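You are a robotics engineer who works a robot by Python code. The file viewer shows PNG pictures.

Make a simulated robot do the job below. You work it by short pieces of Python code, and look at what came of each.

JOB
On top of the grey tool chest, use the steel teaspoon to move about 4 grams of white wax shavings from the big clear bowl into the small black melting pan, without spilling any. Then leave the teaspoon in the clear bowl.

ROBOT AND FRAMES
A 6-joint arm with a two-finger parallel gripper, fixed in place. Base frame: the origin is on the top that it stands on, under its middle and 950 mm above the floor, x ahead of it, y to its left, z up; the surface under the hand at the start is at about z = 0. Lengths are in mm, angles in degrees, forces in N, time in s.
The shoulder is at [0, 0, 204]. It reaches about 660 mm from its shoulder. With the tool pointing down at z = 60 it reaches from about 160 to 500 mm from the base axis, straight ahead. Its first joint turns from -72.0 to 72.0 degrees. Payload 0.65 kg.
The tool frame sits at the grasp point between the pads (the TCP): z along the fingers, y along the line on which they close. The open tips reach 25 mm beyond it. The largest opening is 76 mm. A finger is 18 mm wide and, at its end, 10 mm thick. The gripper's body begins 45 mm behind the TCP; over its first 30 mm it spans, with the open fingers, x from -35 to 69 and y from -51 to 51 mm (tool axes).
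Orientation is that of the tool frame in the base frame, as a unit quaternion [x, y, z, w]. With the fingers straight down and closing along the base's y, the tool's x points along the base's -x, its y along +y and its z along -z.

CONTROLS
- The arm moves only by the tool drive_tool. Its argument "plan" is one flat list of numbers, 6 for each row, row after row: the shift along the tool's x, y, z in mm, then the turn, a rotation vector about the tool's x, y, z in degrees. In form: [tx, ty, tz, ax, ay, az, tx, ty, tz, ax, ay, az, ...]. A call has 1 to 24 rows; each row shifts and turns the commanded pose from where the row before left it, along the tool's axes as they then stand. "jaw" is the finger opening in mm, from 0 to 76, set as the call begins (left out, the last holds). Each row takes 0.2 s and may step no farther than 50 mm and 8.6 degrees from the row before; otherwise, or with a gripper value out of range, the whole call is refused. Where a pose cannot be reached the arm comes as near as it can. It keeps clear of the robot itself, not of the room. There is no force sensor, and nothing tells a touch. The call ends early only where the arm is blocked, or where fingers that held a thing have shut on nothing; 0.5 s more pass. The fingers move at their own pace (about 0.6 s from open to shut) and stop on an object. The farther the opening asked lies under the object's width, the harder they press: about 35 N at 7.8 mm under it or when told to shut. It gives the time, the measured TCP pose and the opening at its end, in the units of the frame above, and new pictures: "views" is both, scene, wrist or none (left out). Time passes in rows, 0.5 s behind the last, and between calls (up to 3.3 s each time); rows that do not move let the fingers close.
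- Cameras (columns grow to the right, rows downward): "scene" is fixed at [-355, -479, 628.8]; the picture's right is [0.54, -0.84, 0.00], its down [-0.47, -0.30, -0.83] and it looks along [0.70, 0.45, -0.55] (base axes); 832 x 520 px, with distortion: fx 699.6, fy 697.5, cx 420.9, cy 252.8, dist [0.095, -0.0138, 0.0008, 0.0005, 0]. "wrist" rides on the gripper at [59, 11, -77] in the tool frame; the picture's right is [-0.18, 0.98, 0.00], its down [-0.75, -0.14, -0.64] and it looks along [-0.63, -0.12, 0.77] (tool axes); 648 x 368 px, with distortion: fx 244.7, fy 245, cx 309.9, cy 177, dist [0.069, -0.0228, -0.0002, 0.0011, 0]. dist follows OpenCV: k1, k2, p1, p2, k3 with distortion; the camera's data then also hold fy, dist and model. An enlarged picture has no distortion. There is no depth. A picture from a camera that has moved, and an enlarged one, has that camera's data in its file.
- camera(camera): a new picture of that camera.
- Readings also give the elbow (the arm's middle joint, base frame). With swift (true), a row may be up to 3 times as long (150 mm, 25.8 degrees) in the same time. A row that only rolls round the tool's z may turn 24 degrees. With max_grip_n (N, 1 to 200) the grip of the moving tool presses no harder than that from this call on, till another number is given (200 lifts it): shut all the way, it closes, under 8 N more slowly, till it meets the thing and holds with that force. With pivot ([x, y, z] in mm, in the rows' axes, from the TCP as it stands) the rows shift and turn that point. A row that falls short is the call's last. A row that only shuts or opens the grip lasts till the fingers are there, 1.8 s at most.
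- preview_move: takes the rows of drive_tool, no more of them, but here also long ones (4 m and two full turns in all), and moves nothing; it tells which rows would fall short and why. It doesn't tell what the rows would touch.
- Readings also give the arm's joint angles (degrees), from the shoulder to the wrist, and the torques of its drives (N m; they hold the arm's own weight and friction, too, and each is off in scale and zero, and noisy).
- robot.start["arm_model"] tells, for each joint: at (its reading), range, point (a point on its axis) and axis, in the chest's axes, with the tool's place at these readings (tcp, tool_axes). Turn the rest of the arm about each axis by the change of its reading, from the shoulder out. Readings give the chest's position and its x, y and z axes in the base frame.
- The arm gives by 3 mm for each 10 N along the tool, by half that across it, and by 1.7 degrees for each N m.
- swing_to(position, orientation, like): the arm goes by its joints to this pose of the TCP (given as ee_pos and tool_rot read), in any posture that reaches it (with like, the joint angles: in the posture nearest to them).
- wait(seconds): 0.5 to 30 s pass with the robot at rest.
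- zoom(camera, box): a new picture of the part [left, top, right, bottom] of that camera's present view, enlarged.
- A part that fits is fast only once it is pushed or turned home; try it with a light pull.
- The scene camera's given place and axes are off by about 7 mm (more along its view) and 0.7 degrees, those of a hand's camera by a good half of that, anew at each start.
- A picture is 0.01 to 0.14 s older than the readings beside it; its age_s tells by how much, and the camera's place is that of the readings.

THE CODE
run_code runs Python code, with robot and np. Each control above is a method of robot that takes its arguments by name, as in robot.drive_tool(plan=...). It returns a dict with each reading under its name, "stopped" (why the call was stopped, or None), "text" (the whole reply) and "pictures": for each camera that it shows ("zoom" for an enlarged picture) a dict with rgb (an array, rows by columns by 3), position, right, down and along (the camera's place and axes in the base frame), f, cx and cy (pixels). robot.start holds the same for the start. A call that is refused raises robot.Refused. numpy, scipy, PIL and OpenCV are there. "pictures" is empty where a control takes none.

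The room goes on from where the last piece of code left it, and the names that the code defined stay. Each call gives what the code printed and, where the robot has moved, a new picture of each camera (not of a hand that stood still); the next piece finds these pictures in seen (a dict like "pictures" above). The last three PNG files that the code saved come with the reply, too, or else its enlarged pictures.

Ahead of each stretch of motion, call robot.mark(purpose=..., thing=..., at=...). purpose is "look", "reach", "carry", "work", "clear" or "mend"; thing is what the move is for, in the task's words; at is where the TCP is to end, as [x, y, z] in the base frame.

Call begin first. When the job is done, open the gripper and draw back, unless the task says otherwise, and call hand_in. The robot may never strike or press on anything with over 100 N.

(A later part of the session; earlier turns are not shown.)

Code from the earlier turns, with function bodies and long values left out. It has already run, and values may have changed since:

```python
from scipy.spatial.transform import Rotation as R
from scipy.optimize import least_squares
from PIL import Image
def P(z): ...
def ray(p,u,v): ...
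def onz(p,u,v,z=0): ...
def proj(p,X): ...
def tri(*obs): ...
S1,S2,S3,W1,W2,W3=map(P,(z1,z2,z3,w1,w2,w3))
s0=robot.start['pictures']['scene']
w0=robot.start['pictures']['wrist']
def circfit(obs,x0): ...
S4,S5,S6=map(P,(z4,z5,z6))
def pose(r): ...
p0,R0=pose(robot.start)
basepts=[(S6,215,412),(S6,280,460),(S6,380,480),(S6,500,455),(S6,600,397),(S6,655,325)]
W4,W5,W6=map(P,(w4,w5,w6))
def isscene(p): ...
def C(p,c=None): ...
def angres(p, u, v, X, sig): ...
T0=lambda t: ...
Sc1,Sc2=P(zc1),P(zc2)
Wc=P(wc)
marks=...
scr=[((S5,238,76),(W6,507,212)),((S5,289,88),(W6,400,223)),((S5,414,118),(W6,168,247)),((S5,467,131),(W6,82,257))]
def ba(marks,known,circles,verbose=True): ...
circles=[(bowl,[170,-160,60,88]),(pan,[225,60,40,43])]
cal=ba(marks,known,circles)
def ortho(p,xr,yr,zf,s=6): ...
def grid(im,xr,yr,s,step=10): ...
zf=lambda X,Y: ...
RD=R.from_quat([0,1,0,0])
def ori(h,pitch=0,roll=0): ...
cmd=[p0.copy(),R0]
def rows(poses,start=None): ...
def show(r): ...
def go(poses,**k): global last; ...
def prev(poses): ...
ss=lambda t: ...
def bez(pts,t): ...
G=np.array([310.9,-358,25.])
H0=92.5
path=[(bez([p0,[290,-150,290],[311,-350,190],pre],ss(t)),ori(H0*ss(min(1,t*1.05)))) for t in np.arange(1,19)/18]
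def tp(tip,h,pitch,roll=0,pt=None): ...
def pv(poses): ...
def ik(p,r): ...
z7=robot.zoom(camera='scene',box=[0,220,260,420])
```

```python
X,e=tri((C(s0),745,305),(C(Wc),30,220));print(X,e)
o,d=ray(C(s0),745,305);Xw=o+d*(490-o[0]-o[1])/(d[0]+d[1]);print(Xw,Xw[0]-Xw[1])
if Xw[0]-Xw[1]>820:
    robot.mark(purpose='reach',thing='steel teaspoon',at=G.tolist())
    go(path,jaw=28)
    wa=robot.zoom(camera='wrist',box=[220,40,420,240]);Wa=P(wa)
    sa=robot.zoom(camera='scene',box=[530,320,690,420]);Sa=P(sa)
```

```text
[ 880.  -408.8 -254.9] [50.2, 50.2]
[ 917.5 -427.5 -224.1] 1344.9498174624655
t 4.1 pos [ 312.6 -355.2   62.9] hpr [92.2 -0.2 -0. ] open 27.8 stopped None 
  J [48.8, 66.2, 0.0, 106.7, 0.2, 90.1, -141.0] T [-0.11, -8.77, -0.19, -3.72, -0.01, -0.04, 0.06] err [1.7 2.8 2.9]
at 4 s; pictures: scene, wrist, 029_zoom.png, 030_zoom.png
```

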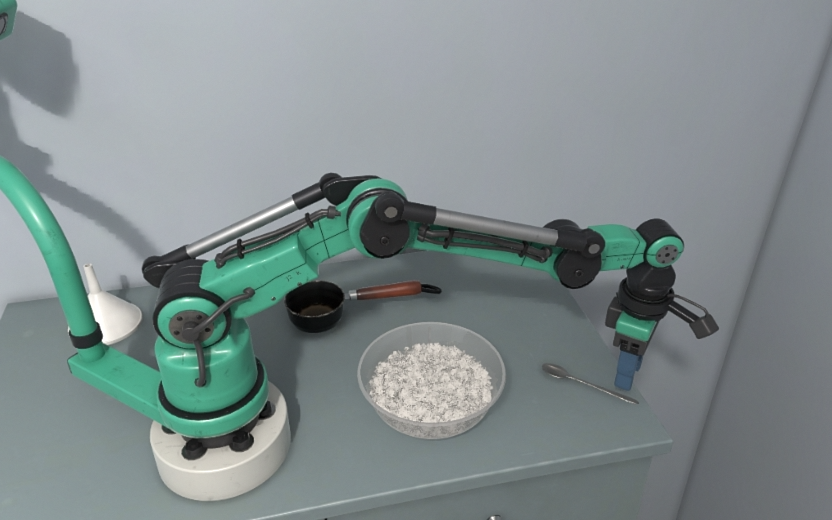

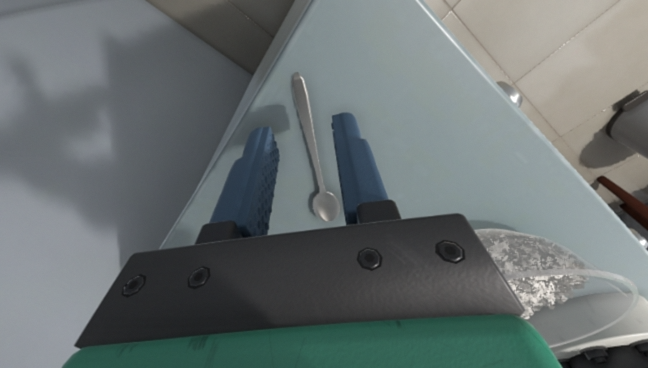

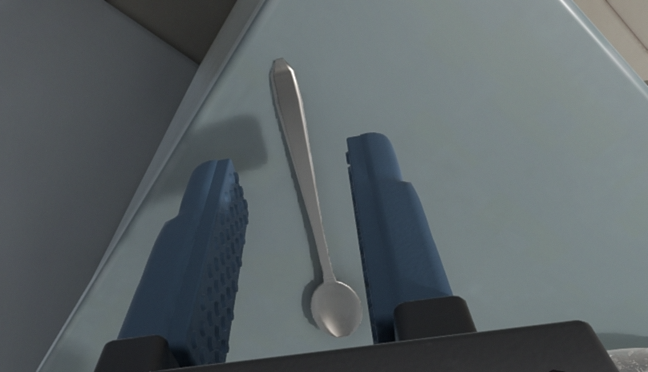

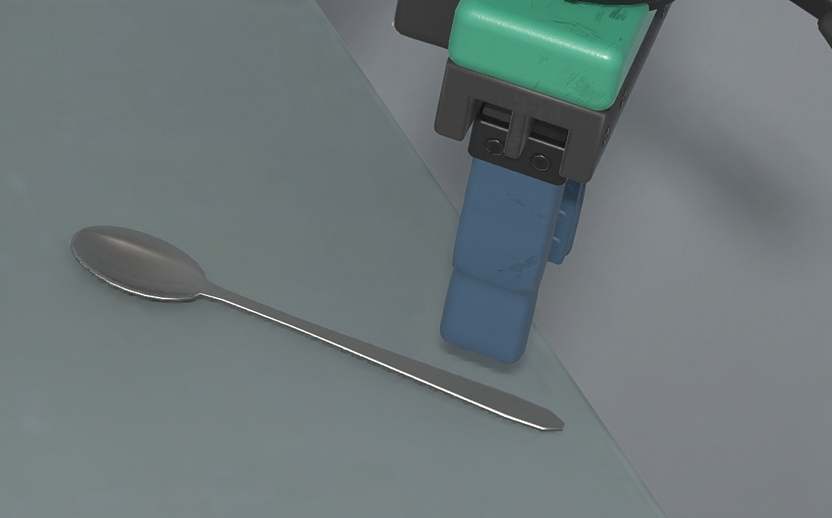

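```python
print(wa['text']);print(last['text'])
p1,R1=pose(last)
print(Wa['position'],p1+R1.apply(R0.inv().apply(w0['position']-p0)),seen['wrist']['position'])
wb=robot.zoom(camera='wrist',box=[255,62,355,122]);Wb=P(wb)
wd=robot.zoom(camera='wrist',box=[275,168,375,228]);Wd=P(wd)
for t in ([9,13.9,25],[9,-13.9,25],[-9,-13.9,25],[9,23.9,25],[-9,23.9,25]):
    X=p1+R1.apply(t);print(t,proj(C(Wa),X),proj(C(Sa),X))
print(onz(C(Wa),280,59,2),onz(C(Wa),329,281,5),onz(C(Wa),343,337,6))
```

```text
1.89 times; it has an f, cx and cy of its own
clock: 4.1
ee_pos: [312.6, -355.2, 62.9]
tool_rot: [0.72, -0.693, -0.001, -0.001]
opening: 27.8
joint angles: [48.8, 66.2, 0.0, 106.7, 0.2, 90.1, -141.0]
joint torques: [-0.11, -8.77, -0.19, -3.72, -0.01, -0.04, 0.06]
elbow: [119.1, -138.6, 285.4]
joints allow a turn about the tool's z of: [310.0, -30.0]
chest position: [-0.6, 0.2, 202.7]
chest axes: [[1.0, 0.0, 0.0], [0.0, 1.0, 0.0], [0.0, 0.0, 1.0]]
[ 302.5 -416.8  136.8] [ 302.2 -416.4  139.8] [ 302.5 -416.8  136.8]
[9, 13.9, 25] [[346.9 146.1]] [[528.5 329.9]]
[9, -13.9, 25] [[234.8 165.2]] [[562.  257.1]]
[-9, -13.9, 25] [[253.6 223.2]] [[486.3 230.7]]
[9, 23.9, 25] [[388.9 138.9]] [[516.  356.9]]
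[-9, 23.9, 25] [[393.8 201.6]] [[438.3 328.8]]
[ 314.8 -376.     2. ] [ 310.8 -289.8    5. ] [ 308.6 -255.7    6. ]
at 4 s; pictures: 032_zoom.png, 033_zoom.png
```

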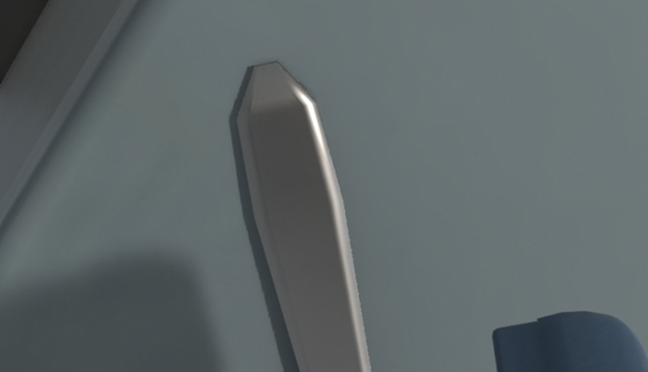

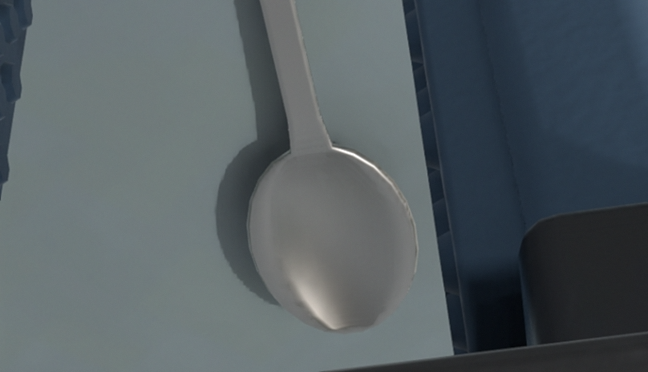

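```python
# wrist camera relative to tool (nominal)
camt=np.array([59,11,-77.]);print(R0.inv().apply(w0['position']-p0),R1.inv().apply(Wa['position']-p1))
A0=R0.inv().as_matrix()@np.stack([w0['right'],w0['down'],w0['along']],1);A1=R1.inv().as_matrix()@np.stack([Wa['right'],Wa['down'],Wa['along']],1)
print(np.round(A0,3).tolist(),np.round(A1,3).tolist())
sb=robot.zoom(camera='scene',box=[580,290,730,400]);Sb=P(sb)
w1p=seen['wrist'];s1p=seen['scene']
print('hend',tri((C(S1),726,404),(C(Wb),264,64)))
print('neck',tri((C(S1),277,231),(C(Wd),311,152)))
print('tip',tri((C(S1),113,166),(C(Wd),350,330)))
for uv in [(560,5),(640,88),(262,10),(40,365)]:
    X=onz(C(Wa),*uv,-1);print(X,X[0]+X[1],X[0]-X[1])
for uv in [(10,352),(400,278),(320,30),(460,225)]:
    X=onz(C(Sc2),*uv,-1);print(X,X[0]+X[1],X[0]-X[1])
```

```text
[ 60.6  12.7 -77.1] [ 61.   12.4 -74.1]
[[-0.185, -0.749, -0.636], [0.983, -0.143, -0.118], [-0.002, -0.647, 0.763]] [[-0.183, -0.752, -0.633], [0.983, -0.139, -0.12], [0.002, -0.644, 0.765]]
hend (array([ 315.7, -374.6,   -2.3]), [0.2, 0.2])
neck (array([ 310.9, -285.3,    1.4]), [0.0, 0.0])
tip (array([ 309.6, -250.8,    2.2]), [0.4, 0.4])
[ 237.1 -377.8   -1. ] -140.72871185573547 614.8908803721093
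[ 208.4 -350.6   -1. ] -142.13729028230978 559.0028348244499
[ 317.6 -388.6   -1. ] -70.96980329474206 706.1843436045083
[ 460.4 -247.8   -1. ] 212.56392070705638 708.2232254601635
[ 229.8 -375.7   -1. ] -145.90113596320225 605.4535449037955
[ 269.6 -415.5   -1. ] -145.9379394707052 685.0481141856549
[ 308.1 -393.1   -1. ] -84.95484059768376 701.2024894890861
[ 283.  -419.7   -1. ] -136.63795033336993 702.6780865132355
at 4 s; pictures: 034_zoom.png
```

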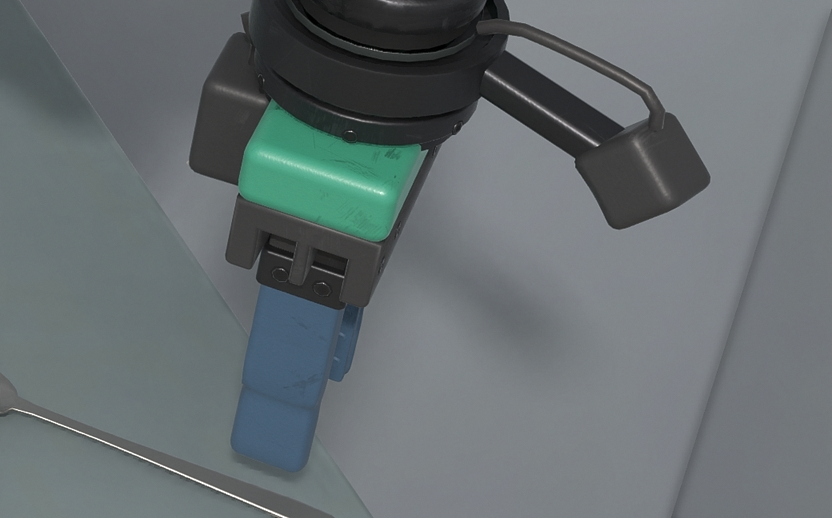

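```python
An=R.from_matrix((A0+A1)/2)
stops=[(p0,R0),(p1,R1)]
for p in (w0,W1,W2,W3,W4,W5,W6,Wc,s0,S1,S2,S3,S4,S5,S6,Sc1,Sc2): p['k']=0
for p in (Wa,Wb,Wd,Sa,Sb,w1p,s1p): p['k']=1
def mk(p,c,T):
    if isscene(p): return C0(p,c)
    q=dict(p);t,r=T
    q['position']=t+r.apply(camt+c[6:9])
    q['right'],q['down'],q['along']=(r*An*R.from_rotvec(np.radians(c[9:12]))).as_matrix().T
    return q
C0=C
marks['hend']=([(S1,726,402),(W1,118,241),(Wb,264,64)],(2,1))
marks['neck']=([(S1,277,230),(W1,383,186),(Wd,311,152)],None)
marks['tip']=([(S1,113,166),(W1,497,170),(Wd,350,329)],None)
toolpts=[(S5,274,386,[9,38,25],.7),(S5,322,360,[-9,38,25],.7),(S5,537,462,[9,-38,25],.7),
 (W4,353,68,[9,-38,25],.5),(W4,415,199,[-9,-38,25],.5),(W5,191,96,[9,38,25],.5),
 (Wb,493,329,[9,14,25],.5),(Wa,231,159,[9,-14,25],.5),(Sb,342,381,[9,-14,25],.7)]
toolfree={'bodyc':[(S5,222,108),(W6,524,160),(Sb,367,306)],
          'scrA':[(S5,238,76),(W6,507,212),(Sb,384,266)],'scrB':[(S5,289,88),(W6,400,223),(Sb,399,232)]}
edges={'front':[(Sc2,10,352),(Sc2,400,278),(Wa,568,5),(Wa,640,84)],'side':[(Sc2,328,30),(Sc2,463,225),(Sc1,480,320),(Sc1,610,510),(Wa,262,10),(Wa,40,365),(Wc,60,131),(Wc,280,226),(W1,10,223),(W1,340,368)]}
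def ba2():
    names=list(marks);ns=len(stops)
    x0=np.r_[cal[:6],np.zeros(6),np.zeros(6*ns),np.concatenate([tri(*[(C0(p),u,v) for p,u,v in marks[n][0]])[0] for n in names]),[17,32,17.5,-53],[72],np.concatenate([c[1] for c in circles]),[17,37,-45,17,32,-53,17,17,-53],[45,-103,-45,497],[0.5]]
    def f(x,show=False):
        c=x[:12];r=list(c/np.array([4,4,7,.5,.5,.5,2.5,2.5,3.5,.3,.3,.3]));i=12;T=[]
        for p,q in stops:
            d=x[i:i+6];i+=6;T.append((p+d[:3],R.from_rotvec(np.radians(d[3:]))*q));r+=list(d/np.array([1.3]*3+[.15]*3))
            if show: print('stop',T[-1][0],d)
        cache={}
        def CC(p):
            if id(p) not in cache: cache[id(p)]=mk(p,c,T[p['k']])
            return cache[id(p)]
        TT=lambda p,t:T[p['k']][0]+T[p['k']][1].apply(t)
        def add(n,v,rr):
            r.extend(rr)
            if show: print(n,v,np.array(rr))
        for n in names:
            X=x[i:i+3];i+=3;rr=[]
            for p,u,v in marks[n][0]: rr+=angres(CC(p),u,v,X,.5)
            if marks[n][1]: rr.append((X[2]-marks[n][1][0])/marks[n][1][1])
            add(n,X,rr)
        sx,sa,sb,sz=x[i:i+4];i+=4;rr=[]
        for ob,y in zip(scr,(sa,sb,-sb,-sa)):
            for p,u,v in ob: rr+=angres(CC(p),u,v,TT(p,[sx,y,sz]),.4 if isscene(p) else .2)
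        add('screws',x[i-4:i],rr);rr=[]
        for p,u,v,t,s in toolpts: rr+=angres(CC(p),u,v,TT(p,np.array(t)+[0,np.sign(t[1])*x[-1],0]),s)
        add('tool',x[-1],rr)
        rb=x[i];i+=1
        add('base',rb,[(np.linalg.norm(onz(CC(p),u,v))-rb)/.5 for p,u,v in basepts])
        for ob,_ in circles:
            k=x[i:i+4];i+=4
            add('circ',k,[(np.linalg.norm(onz(CC(p),u,v,k[2])[:2]-k[:2])-k[3])/.7 for p,u,v in ob])
        for n,ob in toolfree.items():
            t=x[i:i+3];i+=3;rr=[]
            for p,u,v in ob: rr+=angres(CC(p),u,v,TT(p,t),.5)
            add(n,t,rr)
        for n,ob in edges.items():
            a,d=x[i:i+2];i+=2;nn=np.array([np.cos(np.radians(a)),np.sin(np.radians(a))])
            add(n,(a,d),[onz(CC(p),u,v,-1)[:2]@nn-d for p,u,v in ob])
        return np.array(r)
    s=least_squares(f,x0);f(s.x,True);print(np.round(s.x[:12],2).tolist());return s.x
xx=ba2()
```

```text
stop [224.6   8.2 311. ] [-0.7  0.4  0.8 -0.  -0.   0. ]
stop [ 312.1 -355.5   62.5] [-0.5 -0.3 -0.4  0.   0.  -0. ]
hend [ 313.8 -374.6    1.4] [-0.7  1.1  0.1  2.4  1.   0.1 -0.6]
neck [ 309.1 -285.9    5.7] [ 0.1 -0.8  0.3 -0.1  0.4 -0.6]
tip [ 308.4 -251.7    6.6] [ 1.1 -1.4 -0.5 -3.  -1.3  0.3]
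loop [357.7 -70.9  21.4] [-0.6  0.5 -0.3  0.8]
ferr [270.1  21.2  33.1] [ 0.9 -0.3  0.5 -0.9]
c1 [ 594.1 -108.    -1.1] [-0.3  0.4 -0.1  0.5 -0.1]
c2 [ 279.8 -424.3   -1.1] [ 0.1  0.1  0.2 -0.1  0.4]
screws [ 17.7  31.9  17.5 -53.7] [ 0.   0.1  0.1  0.2 -0.3  0.1 -0.2  0.3 -0.   0.1 -0.1  0.2  0.1 -0.1  0.2 -0.5]
tool 0.7671515770724934 [ 0.  -0.2  0.5 -0.3  0.2 -0.2 -0.2 -0.4  0.2  0.5  0.3 -0.1 -0.   0.  -0.3 -0.6 -0.4  0.5]
base 71.92803363992745 [ 0.2 -0.4  0.3 -0.7  0.7 -0.1]
circ [ 174.9 -165.3   60.3   86.1] [ 0.3  0.2  0.2  0.7 -0.5  0.6  0.4 -1.  -1.   0.3  0.3  0.2 -0.8]
circ [231.4  58.8  36.4  41.7] [-0.2  1.1 -0.   0.2 -0.4  0.5 -1.   1.1  0.7 -2. ]
bodyc [ 17.5  37.8 -45.3] [ 0.2 -0.1 -0.1  0.3  0.2  0.5]
scrA [ 18.   31.7 -53.8] [-0.2  0.1 -0.  -0.1 -0.1 -0.3]
scrB [ 17.7  17.5 -53.6] [-0.3  0.3 -0.1 -0.1 -0.2 -0.4]
front (np.float64(45.56226705868463), np.float64(-106.33236774465686)) [ 0.3 -0.1 -0.1 -0.1]
side (np.float64(-44.77548518218632), np.float64(498.43842005101544)) [-0.1  0.1 -0.5 -0.4 -0.6  1.3  0.2 -0.1 -0.2  0.3]
[1.99, -2.76, 7.41, 0.05, 0.35, -0.0, 2.7, 2.99, -2.74, -0.13, 0.18, 0.11]
at 4 s; pictures: none, as the robot has not moved
```

```python
cal2=xx[:12].copy()
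def CS(p): return C0(p,cal2)
def CW(p,T=None): return mk(p,cal2,T or (cmd[0],cmd[1]))
cmd[0]=np.array([312.1,-355.5,62.5]);cmd[1]=ori(92.2,-0.1,0)
G=np.array([312.9,-358,25.2]);H0=92.8
a=cmd[0].copy()
go([(a+(G-a)*ss(t),ori(92.2+.6*t)) for t in np.arange(1,6)/5])
sc=robot.zoom(camera='scene',box=[545,335,685,422]);Sc=P(sc)
we=robot.zoom(camera='wrist',box=[235,85,385,185]);We=P(we)
print(onz(CW(We),0,0))
```

```text
t 5.4 pos [ 312.9 -358.6   25.4] hpr [93.2  0.2 -0.2] open 28.2 stopped None 
  J [49.0, 72.1, 0.0, 111.9, 0.1, 89.7, -142.2] T [0.17, -7.35, -0.17, -2.89, -0.14, -0.46, 0.05] err [ 0.  -0.6  0.2]
[ 343.1 -387.6    0. ]
at 5 s; pictures: scene, wrist, 036_zoom.png, 037_zoom.png
```

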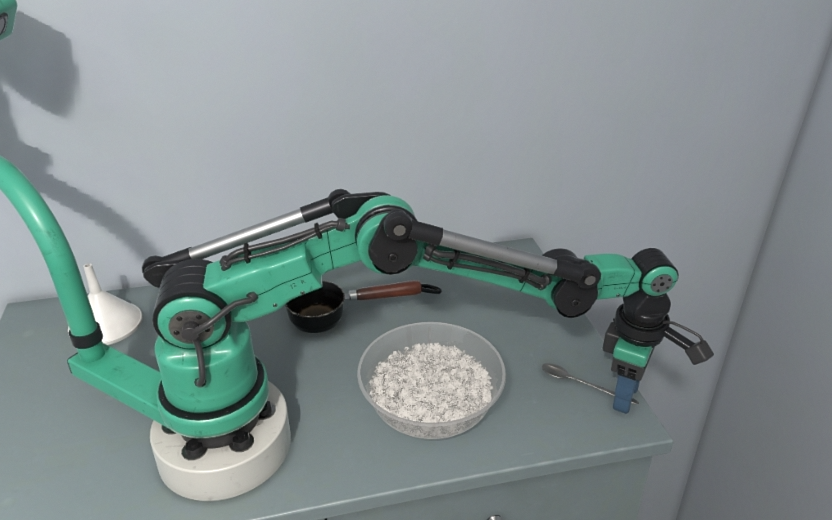

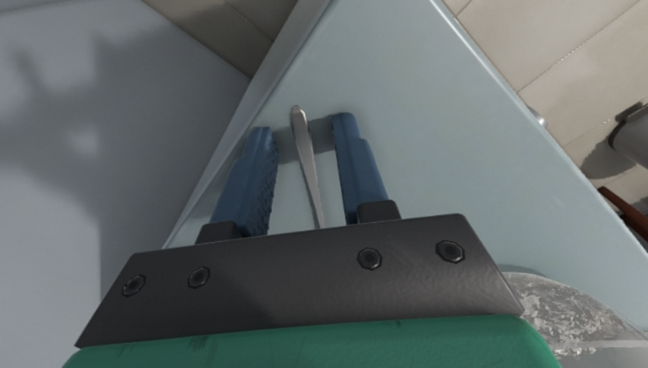

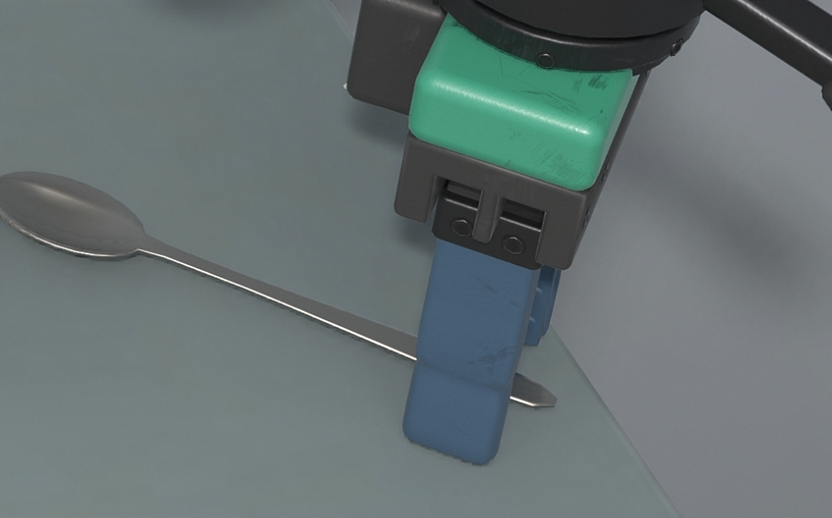

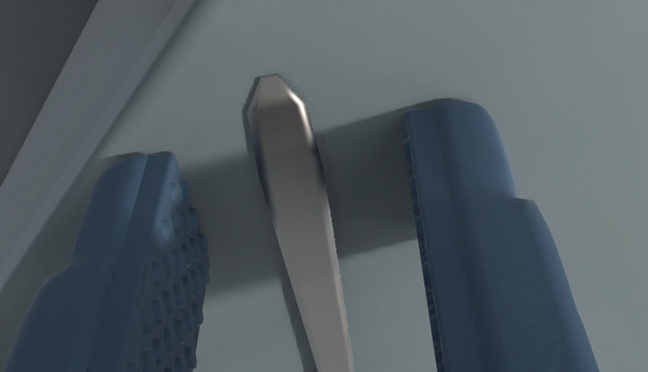

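```python
go([(G+[0,0,.2],ori(92.8))],jaw=0)
sc=robot.zoom(camera='scene',box=[530,335,670,422]);Sc=P(sc)
we=robot.zoom(camera='wrist',box=[235,85,385,185]);We=P(we)
```

```text
t 6.2 pos [ 312.5 -358.7   25.3] hpr [93.2  0.  -0.2] open 6.3 stopped None 
  J [49.0, 72.2, 0.0, 111.8, 0.0, 89.9, -142.2] T [-0.47, -8.48, -0.13, -3.11, 0.23, -0.36, 0.02] err [-0.4 -0.7 -0.1]
at 6 s; pictures: scene, wrist, 040_zoom.png, 041_zoom.png
```

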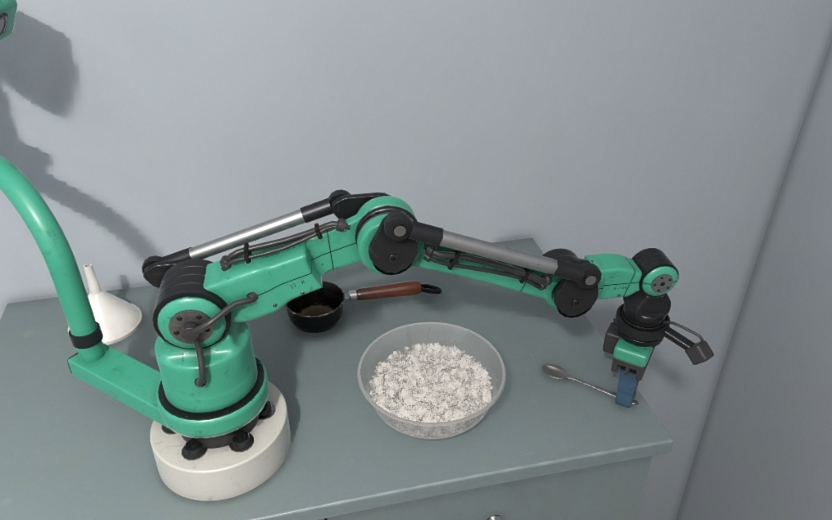

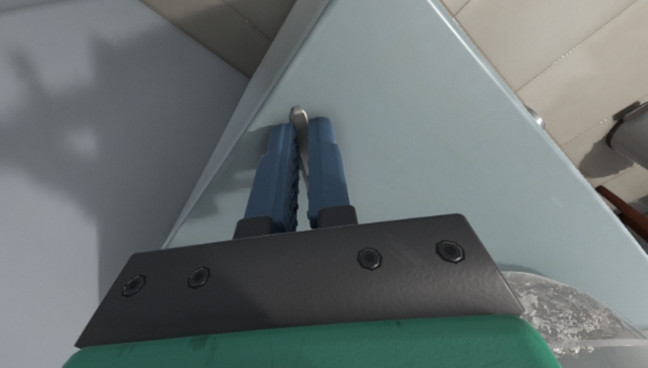

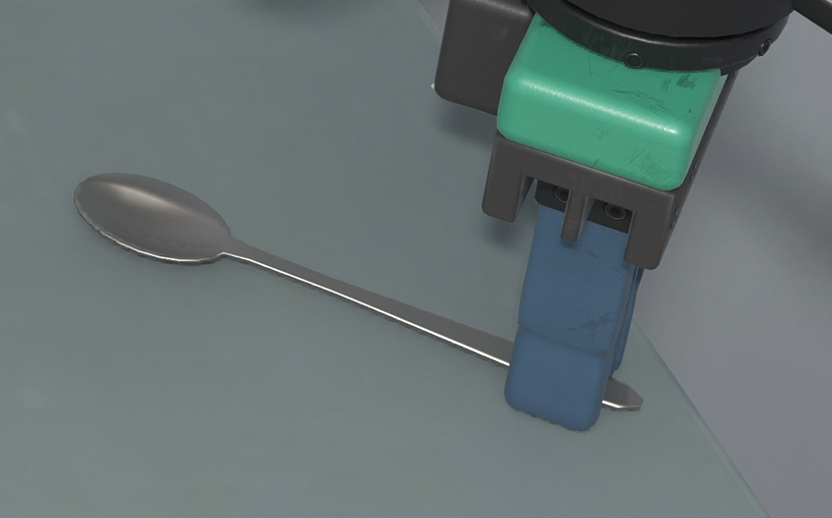

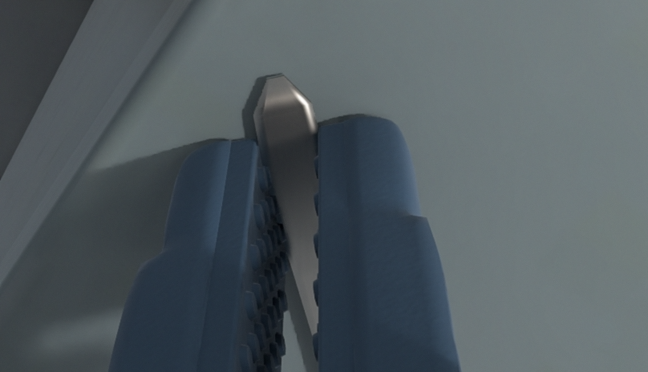

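```python
TIP=np.array([-107,0,18.5])
cmd[0]=np.array([312.7,-358.5,25.]);cmd[1]=ori(93.,0,0)
B=np.array([174.9,-165.3,0]);PAN=np.array([231.5,58.8,0])
def sv(h): return np.array([np.cos(np.radians(h)),np.sin(np.radians(h)),0])
def bp(u,z,pitch,h=100,v=0,roll=0): return tp(B+u*sv(h)+v*sv(h+90)+[0,0,z],h,pitch,roll)
def tipnow(): return cmd[0]+cmd[1].apply(TIP)
handpts=np.array([[x,y,z] for x in(-9,9) for y in(-14,14) for z in(25,10,-5)]+[[16.5,0,25],[12,4,25],[12,-4,25]],float)
spoonpts=np.array([[-107,0,18.5],[-90,0,25],[-100,0,23],[-90,11,19],[-90,-11,19],[-73,0,21],[-50,0,23],[-25,0,24]],float)
prof=np.array([[0,3],[48,3],[57,8],[65,20],[71.5,34],[82.7,60.3],[86.2,60.3]]);
profd=np.vstack([np.linspace(a,b,30) for a,b in zip(prof[:-1],prof[1:])])
pprof=np.array([[0,3],[31,3],[37,10],[40,36.4],[42,36.4]]);pprofd=np.vstack([np.linspace(a,b,30) for a,b in zip(pprof[:-1],pprof[1:])])
def clr(ps,pts,c=B,pr=profd):
    X=ps[0]+ps[1].apply(pts);rz=np.stack([np.linalg.norm(X[:,:2]-c[:2],axis=1),X[:,2]],1)
    return np.linalg.norm(rz[:,None]-pr[None],axis=2).min()
t0=tipnow();t1=B-12*sv(100)+[0,0,48]
path=[]
for t in np.arange(1,14)/13:
    k=ss(t);kk=ss(np.clip((t-.15)/.85,0,1))
    path.append(tp(bez([t0,t0+[0,0,110],[200,-200,125],t1],k),93+7*kk,40*kk))
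print([round(clr(p,spoonpts)) for p in path]);txt=pv(path);print(txt)
if 'every' in txt:
    robot.mark(purpose='carry',thing='steel teaspoon to the big clear bowl',at=path[-1][0].tolist())
    go(path)
    sd=robot.zoom(camera='scene',box=[370,290,530,400]);Sd=P(sd)
    print(proj(CS(Sd),cmd[0]+cmd[1].apply([TIP,[-73,0,19.3],[16.5,0,23.5]])))
    we2=robot.zoom(camera='wrist',box=[235,85,385,185])
```

```text
[86, 78, 67, 56, 46, 40, 36, 37, 38, 41, 36, 33, 32]
every row is in reach
t 9.1 pos [ 189.1 -246.9  130.8] hpr [99.9 39.7  0.1] open 6.6 stopped None 
  J [39.8, -4.1, 0.0, 137.1, -28.4, 60.7, -132.2] T [-0.11, -2.94, -0.1, -3.47, -0.26, -0.2, 0.04] err [-0.1 -0.8 -0.2]
[[373.9 422.3]
 [477.8 387.5]
 [783.  293.7]]
at 9 s; pictures: scene, wrist, 045_zoom.png, 046_zoom.png
```

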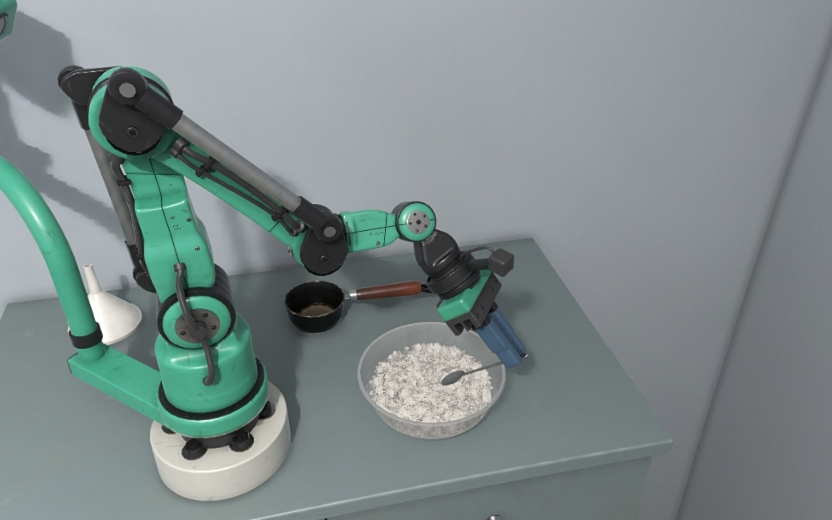

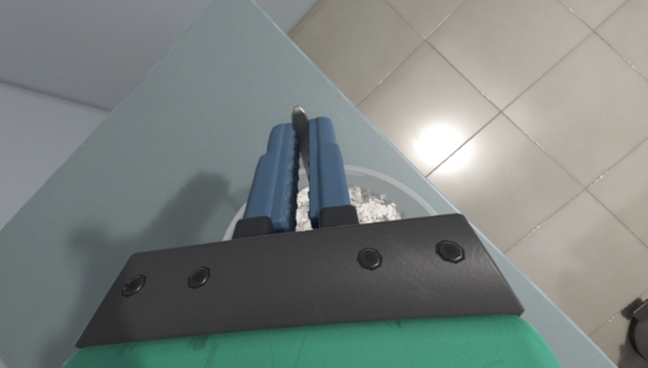

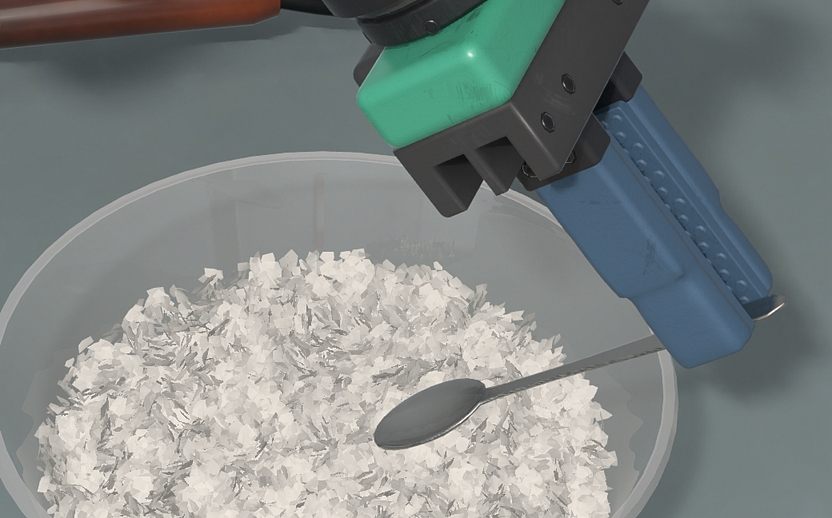

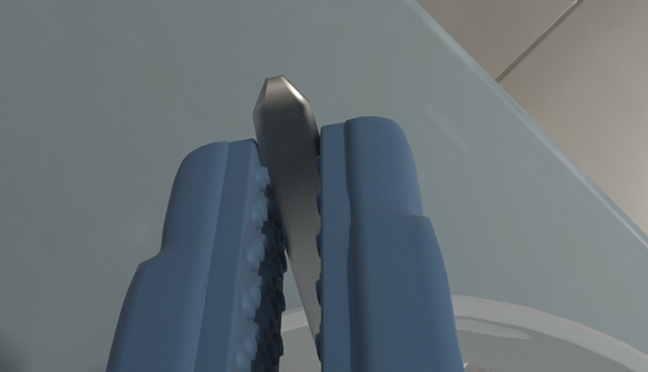

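```python
from scipy.interpolate import PchipInterpolator
TIP=np.array([-107,0.8,20.])
def keys(K):
    K=np.array(K,float);f=PchipInterpolator(K[:,0],K[:,1:]);return f(np.arange(1,int(K[-1,0])+1))
K=[[0,-12,48,40],[2,-3,32,40],[5,13,19,36],[8,30,16,29],[11,44,17,20],[13,50,21,14],[15,51,29,8],[17,50,40,3],[19,47,52,0],[22,42,72,0]]
kk=keys(K);path=[bp(*k) for k in kk]
for k,p in zip(kk,path): print(k,round(clr(p,handpts),1),round(clr(p,spoonpts),1),round((p[0]+p[1].apply(handpts))[:,2].min(),1))
print(pv(path))
```

```text
[-7.7 39.1 40. ] 37.9 30.0 98.2
[-3. 32. 40.] 30.9 25.7 91.2
[ 2.1 26.4 39.3] 24.8 24.1 84.7
[ 7.5 21.8 37.8] 19.4 20.0 77.9
[13. 19. 36.] 17.1 17.2 72.6
[18.7 17.5 34. ] 17.6 15.7 68.2
[24.5 16.4 31.6] 13.4 14.5 63.5
[30. 16. 29.] 10.5 13.8 59.1
[35.1 16.1 26.2] 7.5 13.5 54.9
[39.9 16.5 23.1] 6.5 13.5 50.3
[44. 17. 20.] 6.0 13.6 45.8
[47.7 18.5 17. ] 5.8 14.0 42.4
[50. 21. 14.] 5.1 13.5 39.9
[50.7 24.5 10.9] 3.6 15.0 38.2
[51. 29.  8.] 2.4 16.9 37.7
[50.7 34.2  5.3] 1.5 19.5 38.3
[50. 40.  3.] 1.0 22.6 40.1
[48.7 45.9  1. ] 0.5 26.2 42.6
[47. 52.  0.] 0.5 30.2 47.0
[45.4 58.4  0. ] 1.5 34.2 53.4
[43.7 65.1  0. ] 2.6 38.3 60.1
[42. 72.  0.] 6.8 42.3 67.0
every row is in reach
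at 9 s; pictures: scene, wrist
```

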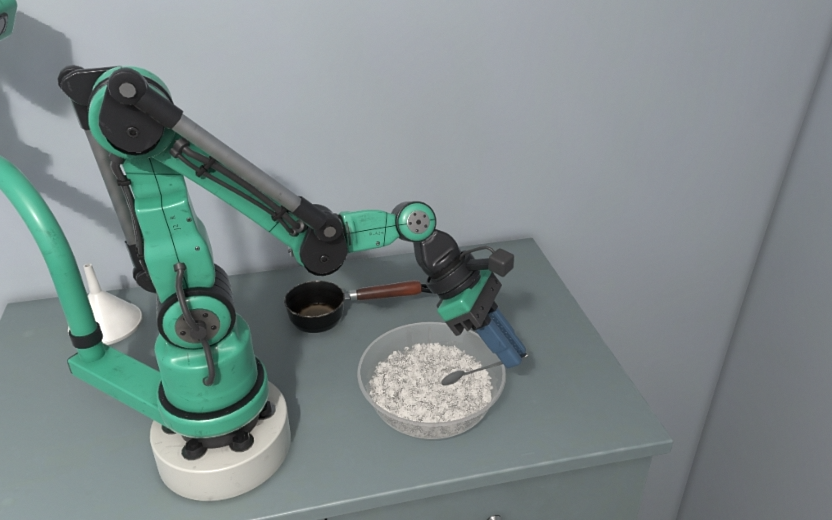

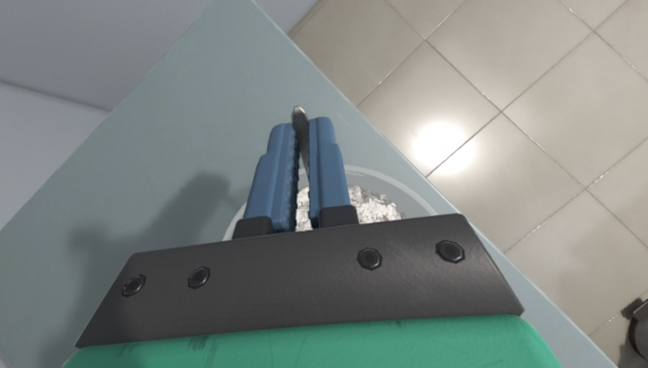

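```python
K=[[0,-12,48,40],[2,-3,32,40],[5,13,19,36],[8,30,16,29],[11,45,17,20],[13,52,21,14],[15,55,29,8],[17,56,40,3],[19,55,52,0],[22,52,74,0]]
kk=keys(K);path=[bp(*k) for k in kk]
print(min(clr(p,handpts) for p in path),min(clr(p,spoonpts) for p in path))
robot.mark(purpose='work',thing='scoop white wax shavings from the big clear bowl with the teaspoon',at=path[-1][0].tolist())
go(path)
def zspoon(w=100):
    u,v=proj(CS(s0),cmd[0]+cmd[1].apply([-75,0,18]))[0]
    return P(robot.zoom(camera='scene',box=[u-w/2,v-w*.3125,u+w/2,v+w*.3125]))
Z1=zspoon();print(proj(CS(Z1),cmd[0]+cmd[1].apply([TIP,[-73,0,20],[16.5,0,23.5]])),Z1['f'])
Zb1=P(robot.zoom(camera='scene',box=[340,305,525,450]))
```

```text
6.050769933975894 11.87167161141238
t 13.9 pos [ 185.5 -221.    92.8] hpr [100.    0.1  -0.2] open 6.6 stopped None 
  J [50.0, 13.1, 0.0, 134.8, 0.1, 89.7, -150.0] T [0.02, -4.18, -0.19, -2.82, -0.03, -0.04, 0.04] err [ 0.3 -1.7 -1.2]
[[ 206.   216.2]
 [ 428.8  274.1]
 [1036.2  462.2]] 5815.5
at 14 s; pictures: scene, wrist, 051_zoom.png, 052_zoom.png
```

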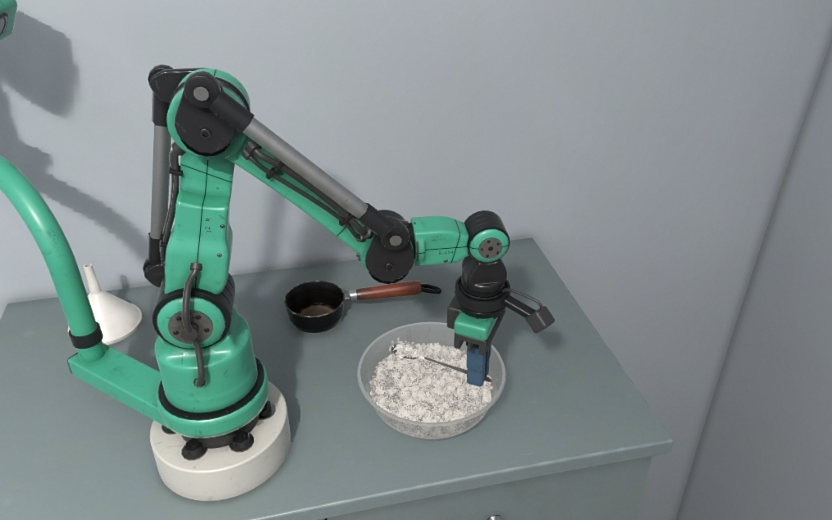

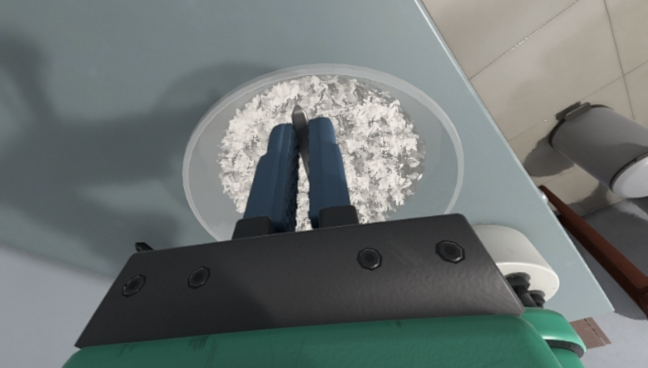

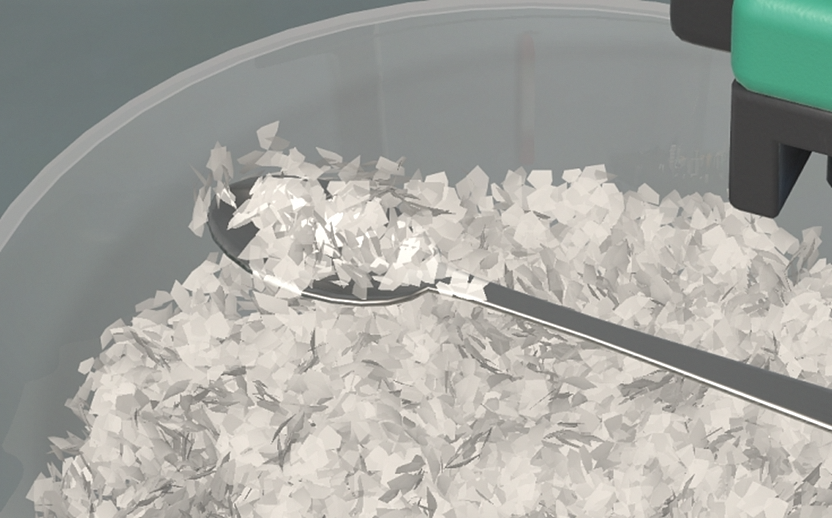

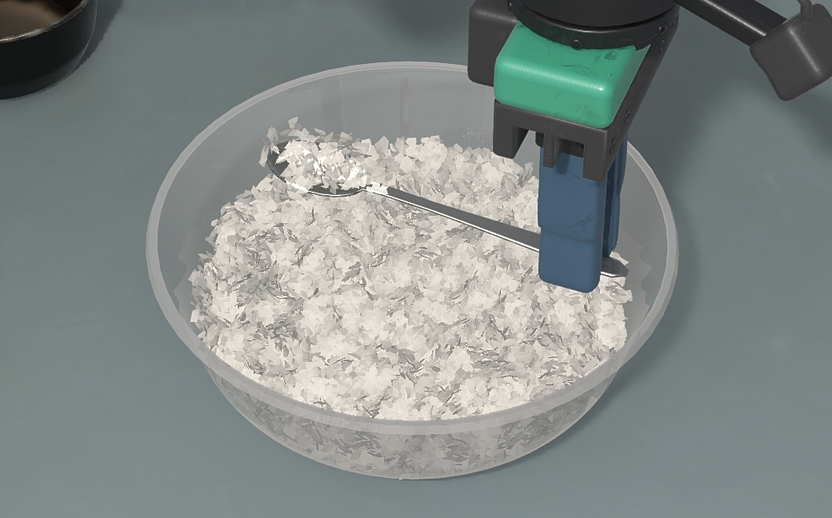

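```python
def zs(w=55,pt=[-88,0,16]):
    u,v=proj(CS(s0),cmd[0]+cmd[1].apply(pt))[0]
    return P(robot.zoom(camera='scene',box=[u-w/2,v-w*.3125,u+w/2,v+w*.3125]))
Z1b=zs();print(Z1b['f'])
Image.fromarray(Z1b['rgb']).save('a.png')
d=np.abs(Zb1['rgb'].astype(int)-S2['rgb'].astype(int)).mean(2)
Image.fromarray(np.clip(d*5,0,255).astype(np.uint8)).save('b.png')
Wz=P(robot.zoom(camera='wrist',box=[170,55,480,240]));Image.fromarray(Wz['rgb']).save('c.png')
```

```text
10590.0
at 14 s; pictures: a.png, b.png, c.png
```

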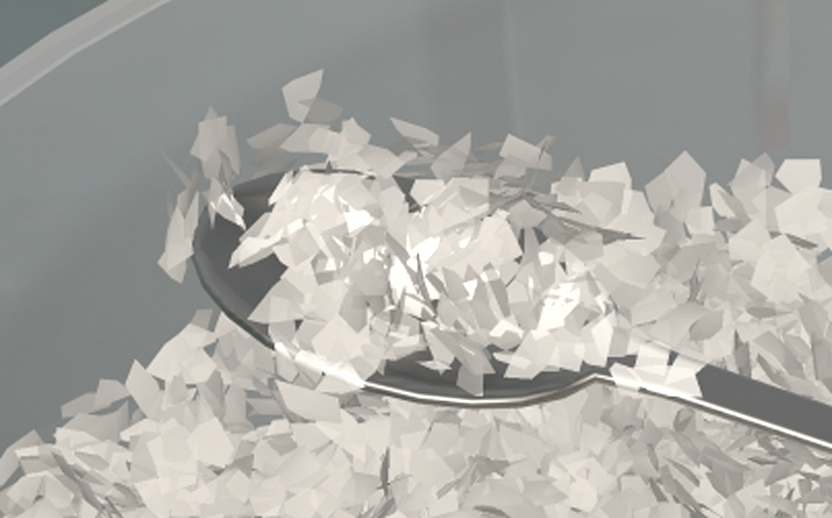

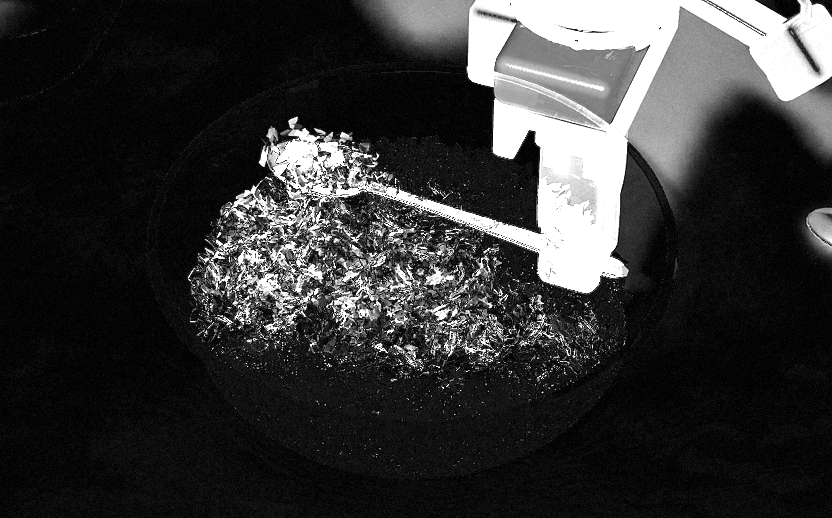

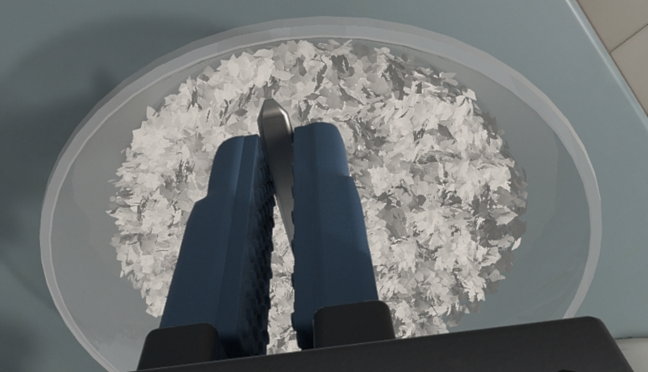

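```python
HP=116
def pp(u,z,pitch,h=HP,v=0,roll=0): return tp(PAN+u*sv(h)+v*sv(h+90)+[0,0,z],h,pitch,roll)
mj=lambda t:t**3*(10-15*t+6*t*t)
def carry(n=15,h0=100):
    t0=tipnow();t1=PAN+15*sv(HP)+[0,0,56]
    return [tp(bez([t0,t0+(t1-t0)*[.4,.4,0]+[0,0,6],t0+(t1-t0)*[.85,.85,0]+[0,0,6],t1],ss(t)),h0+(HP-h0)*ss(t),0) for t in np.arange(1,n+1)/n]
path=carry()
print([ (round(clr(p,handpts)),round(clr(p,spoonpts)),round(clr(p,spoonpts,PAN,pprofd))) for p in path])
KD=[[0,15,56,0],[2,14,44,6],[4,11,31,18],[6,7,23,32],[9,3,22,54],[11,1,25,68],[13,0,28,75]]
dump=[pp(*k,v=-2*k[2]/75) for k in keys(KD)]
print([round(clr(p,spoonpts,PAN,pprofd)) for p in dump],ik(*dump[-1]))
txt=pv(path[::2]+dump);print(txt)
if 'every' in txt:
    robot.mark(purpose='carry',thing='spoonful of wax shavings to the small black melting pan',at=path[-1][0].tolist())
    go(path)
    Z1c=zs();Zt=P(robot.zoom(camera='scene',box=[270,255,470,380]))
```

```text
[(16, 32, 145), (23, 26, 137), (32, 19, 125), (37, 13, 109), (33, 15, 91), (18, 14, 73), (12, 13, 56), (10, 26, 42), (15, 45, 33), (31, 62, 29), (45, 76, 29), (56, 87, 25), (64, 94, 20), (68, 98, 18), (70, 100, 17)]
[13, 11, 9, 10, 11, 14, 20, 20, 20, 21, 23, 24, 25] [-49.5  32.1 164.9 -73.7 112.7 -83.6]
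every row is in reach
t 17.3 pos [271.4 -25.   73.5] hpr [116.    0.1  -0.2] open 6.6 stopped None 
  J [5.3, 14.7, 0.0, 142.3, 0.0, 89.8, -121.2] T [-0.21, -3.95, -0.09, -2.7, 0.03, 0.0, 0.05] err [-1.1 -1.5 -2.5]
at 17 s; pictures: scene, wrist, 058_zoom.png, 059_zoom.png
```

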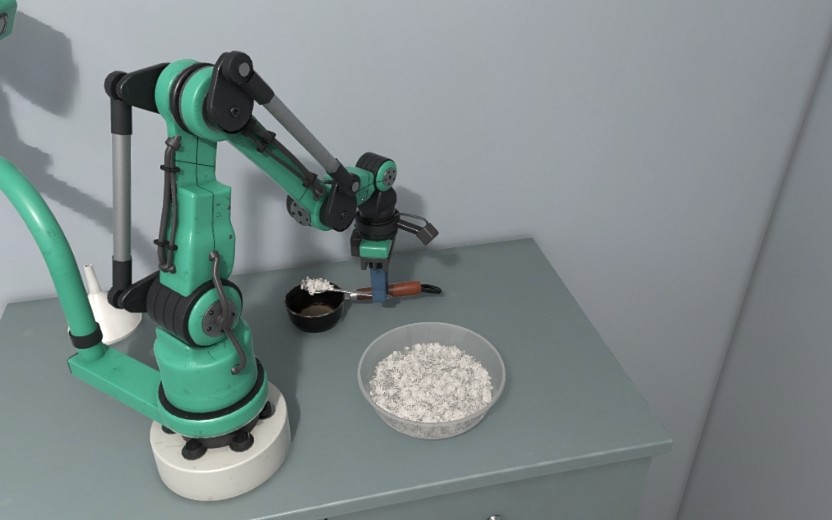

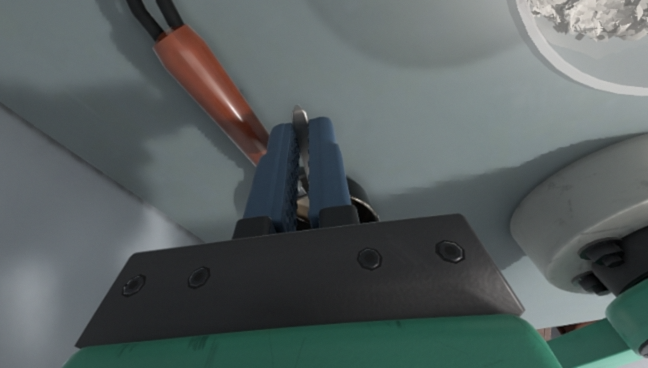

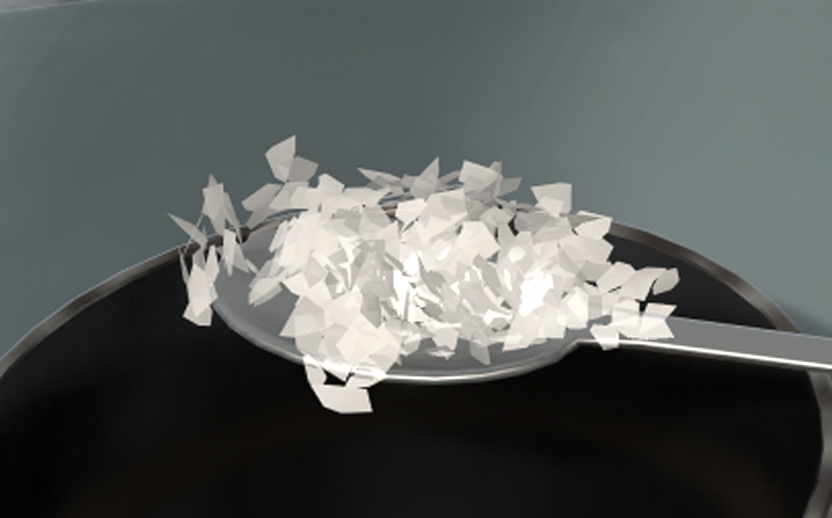

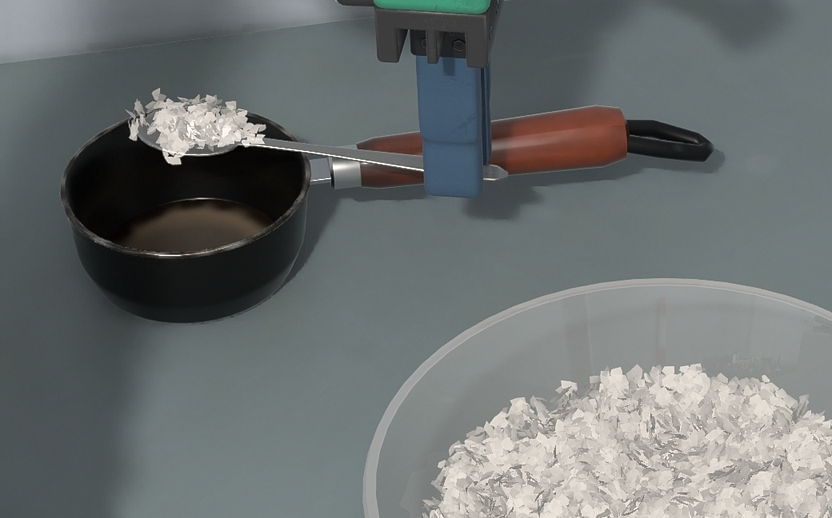

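```python
print(proj(CS(Z1c),cmd[0]+cmd[1].apply([TIP,[-73,0,20]])),proj(CS(Zt),cmd[0]+cmd[1].apply([[16.5,0,23.5]])),Z1c['f'],Zt['f'])
cmd[0]=cmd[0]+[-.7,-1.2,-1.8]
dump=[pp(*k,v=-8*min(1,k[2]/25)) for k in keys(KD)]
txt=pv(dump);print(txt)
if 'every' in txt:
    robot.mark(purpose='work',thing='tip the wax shavings into the small black melting pan',at=dump[-1][0].tolist())
    go(dump)
    def zpan(): return P(robot.zoom(camera='scene',box=[275,278,355,335]))
    Zp1=zpan();Zq=P(robot.zoom(camera='scene',box=[290,292,345,326]))
```

```text
[[213.  285.5]
 [579.9 305. ]] [[507.  161.3]] 10514.7 2903.9
every row is in reach
t 20.2 pos [243.5  55.8 136.3] hpr [115.8  75.1  -0.4] open 6.6 stopped None 
  J [-49.1, 33.3, 0.0, 164.2, -74.0, 112.2, -83.8] T [0.43, -4.44, -0.19, -1.32, -0.51, 0.05, -0.01] err [ 0.4  0.7 -0.2]
at 20 s; pictures: scene, wrist, 063_zoom.png, 064_zoom.png
```

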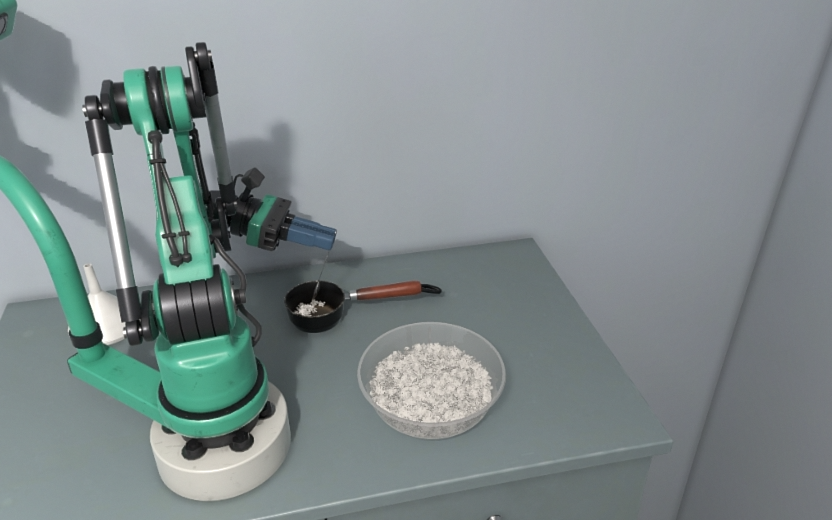

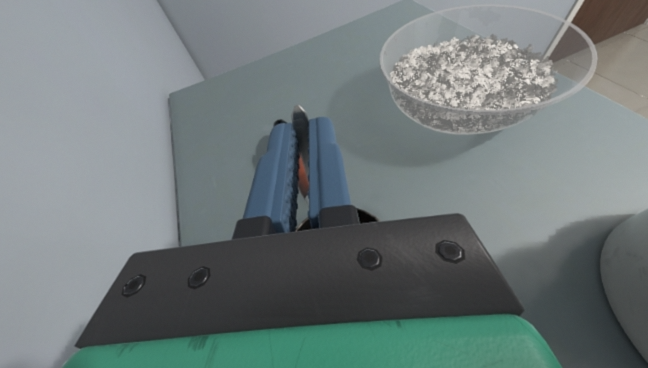

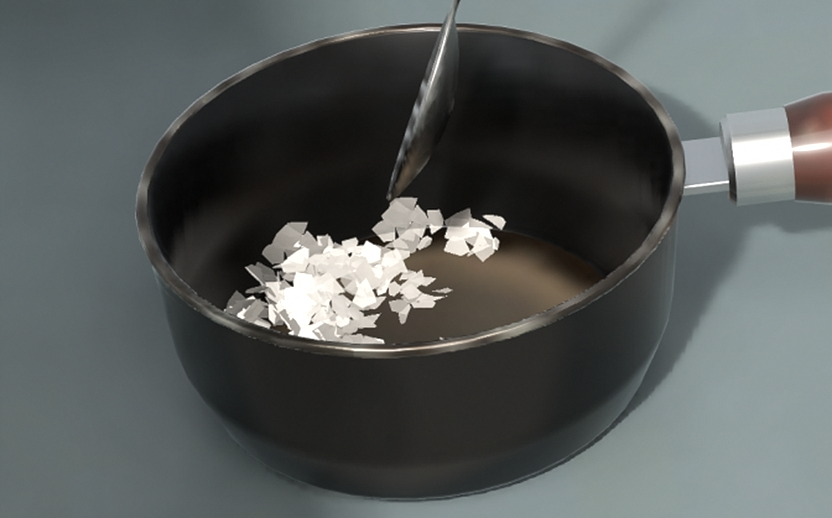

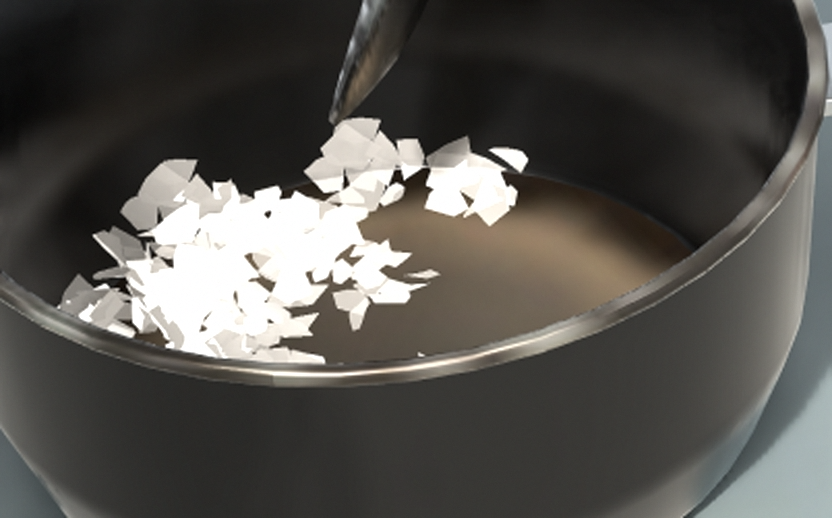

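```python
Za=P(robot.zoom(camera='scene',box=[307,296,327,309]))
Zb=P(robot.zoom(camera='scene',box=[293,299,321,317]))
print(Za['f'],Zb['f'])
Wq=P(robot.zoom(camera='wrist',box=[370,0,610,140]))
```

```text
10956.1 10956.1
at 20 s; pictures: 066_zoom.png, 067_zoom.png, 068_zoom.png
```

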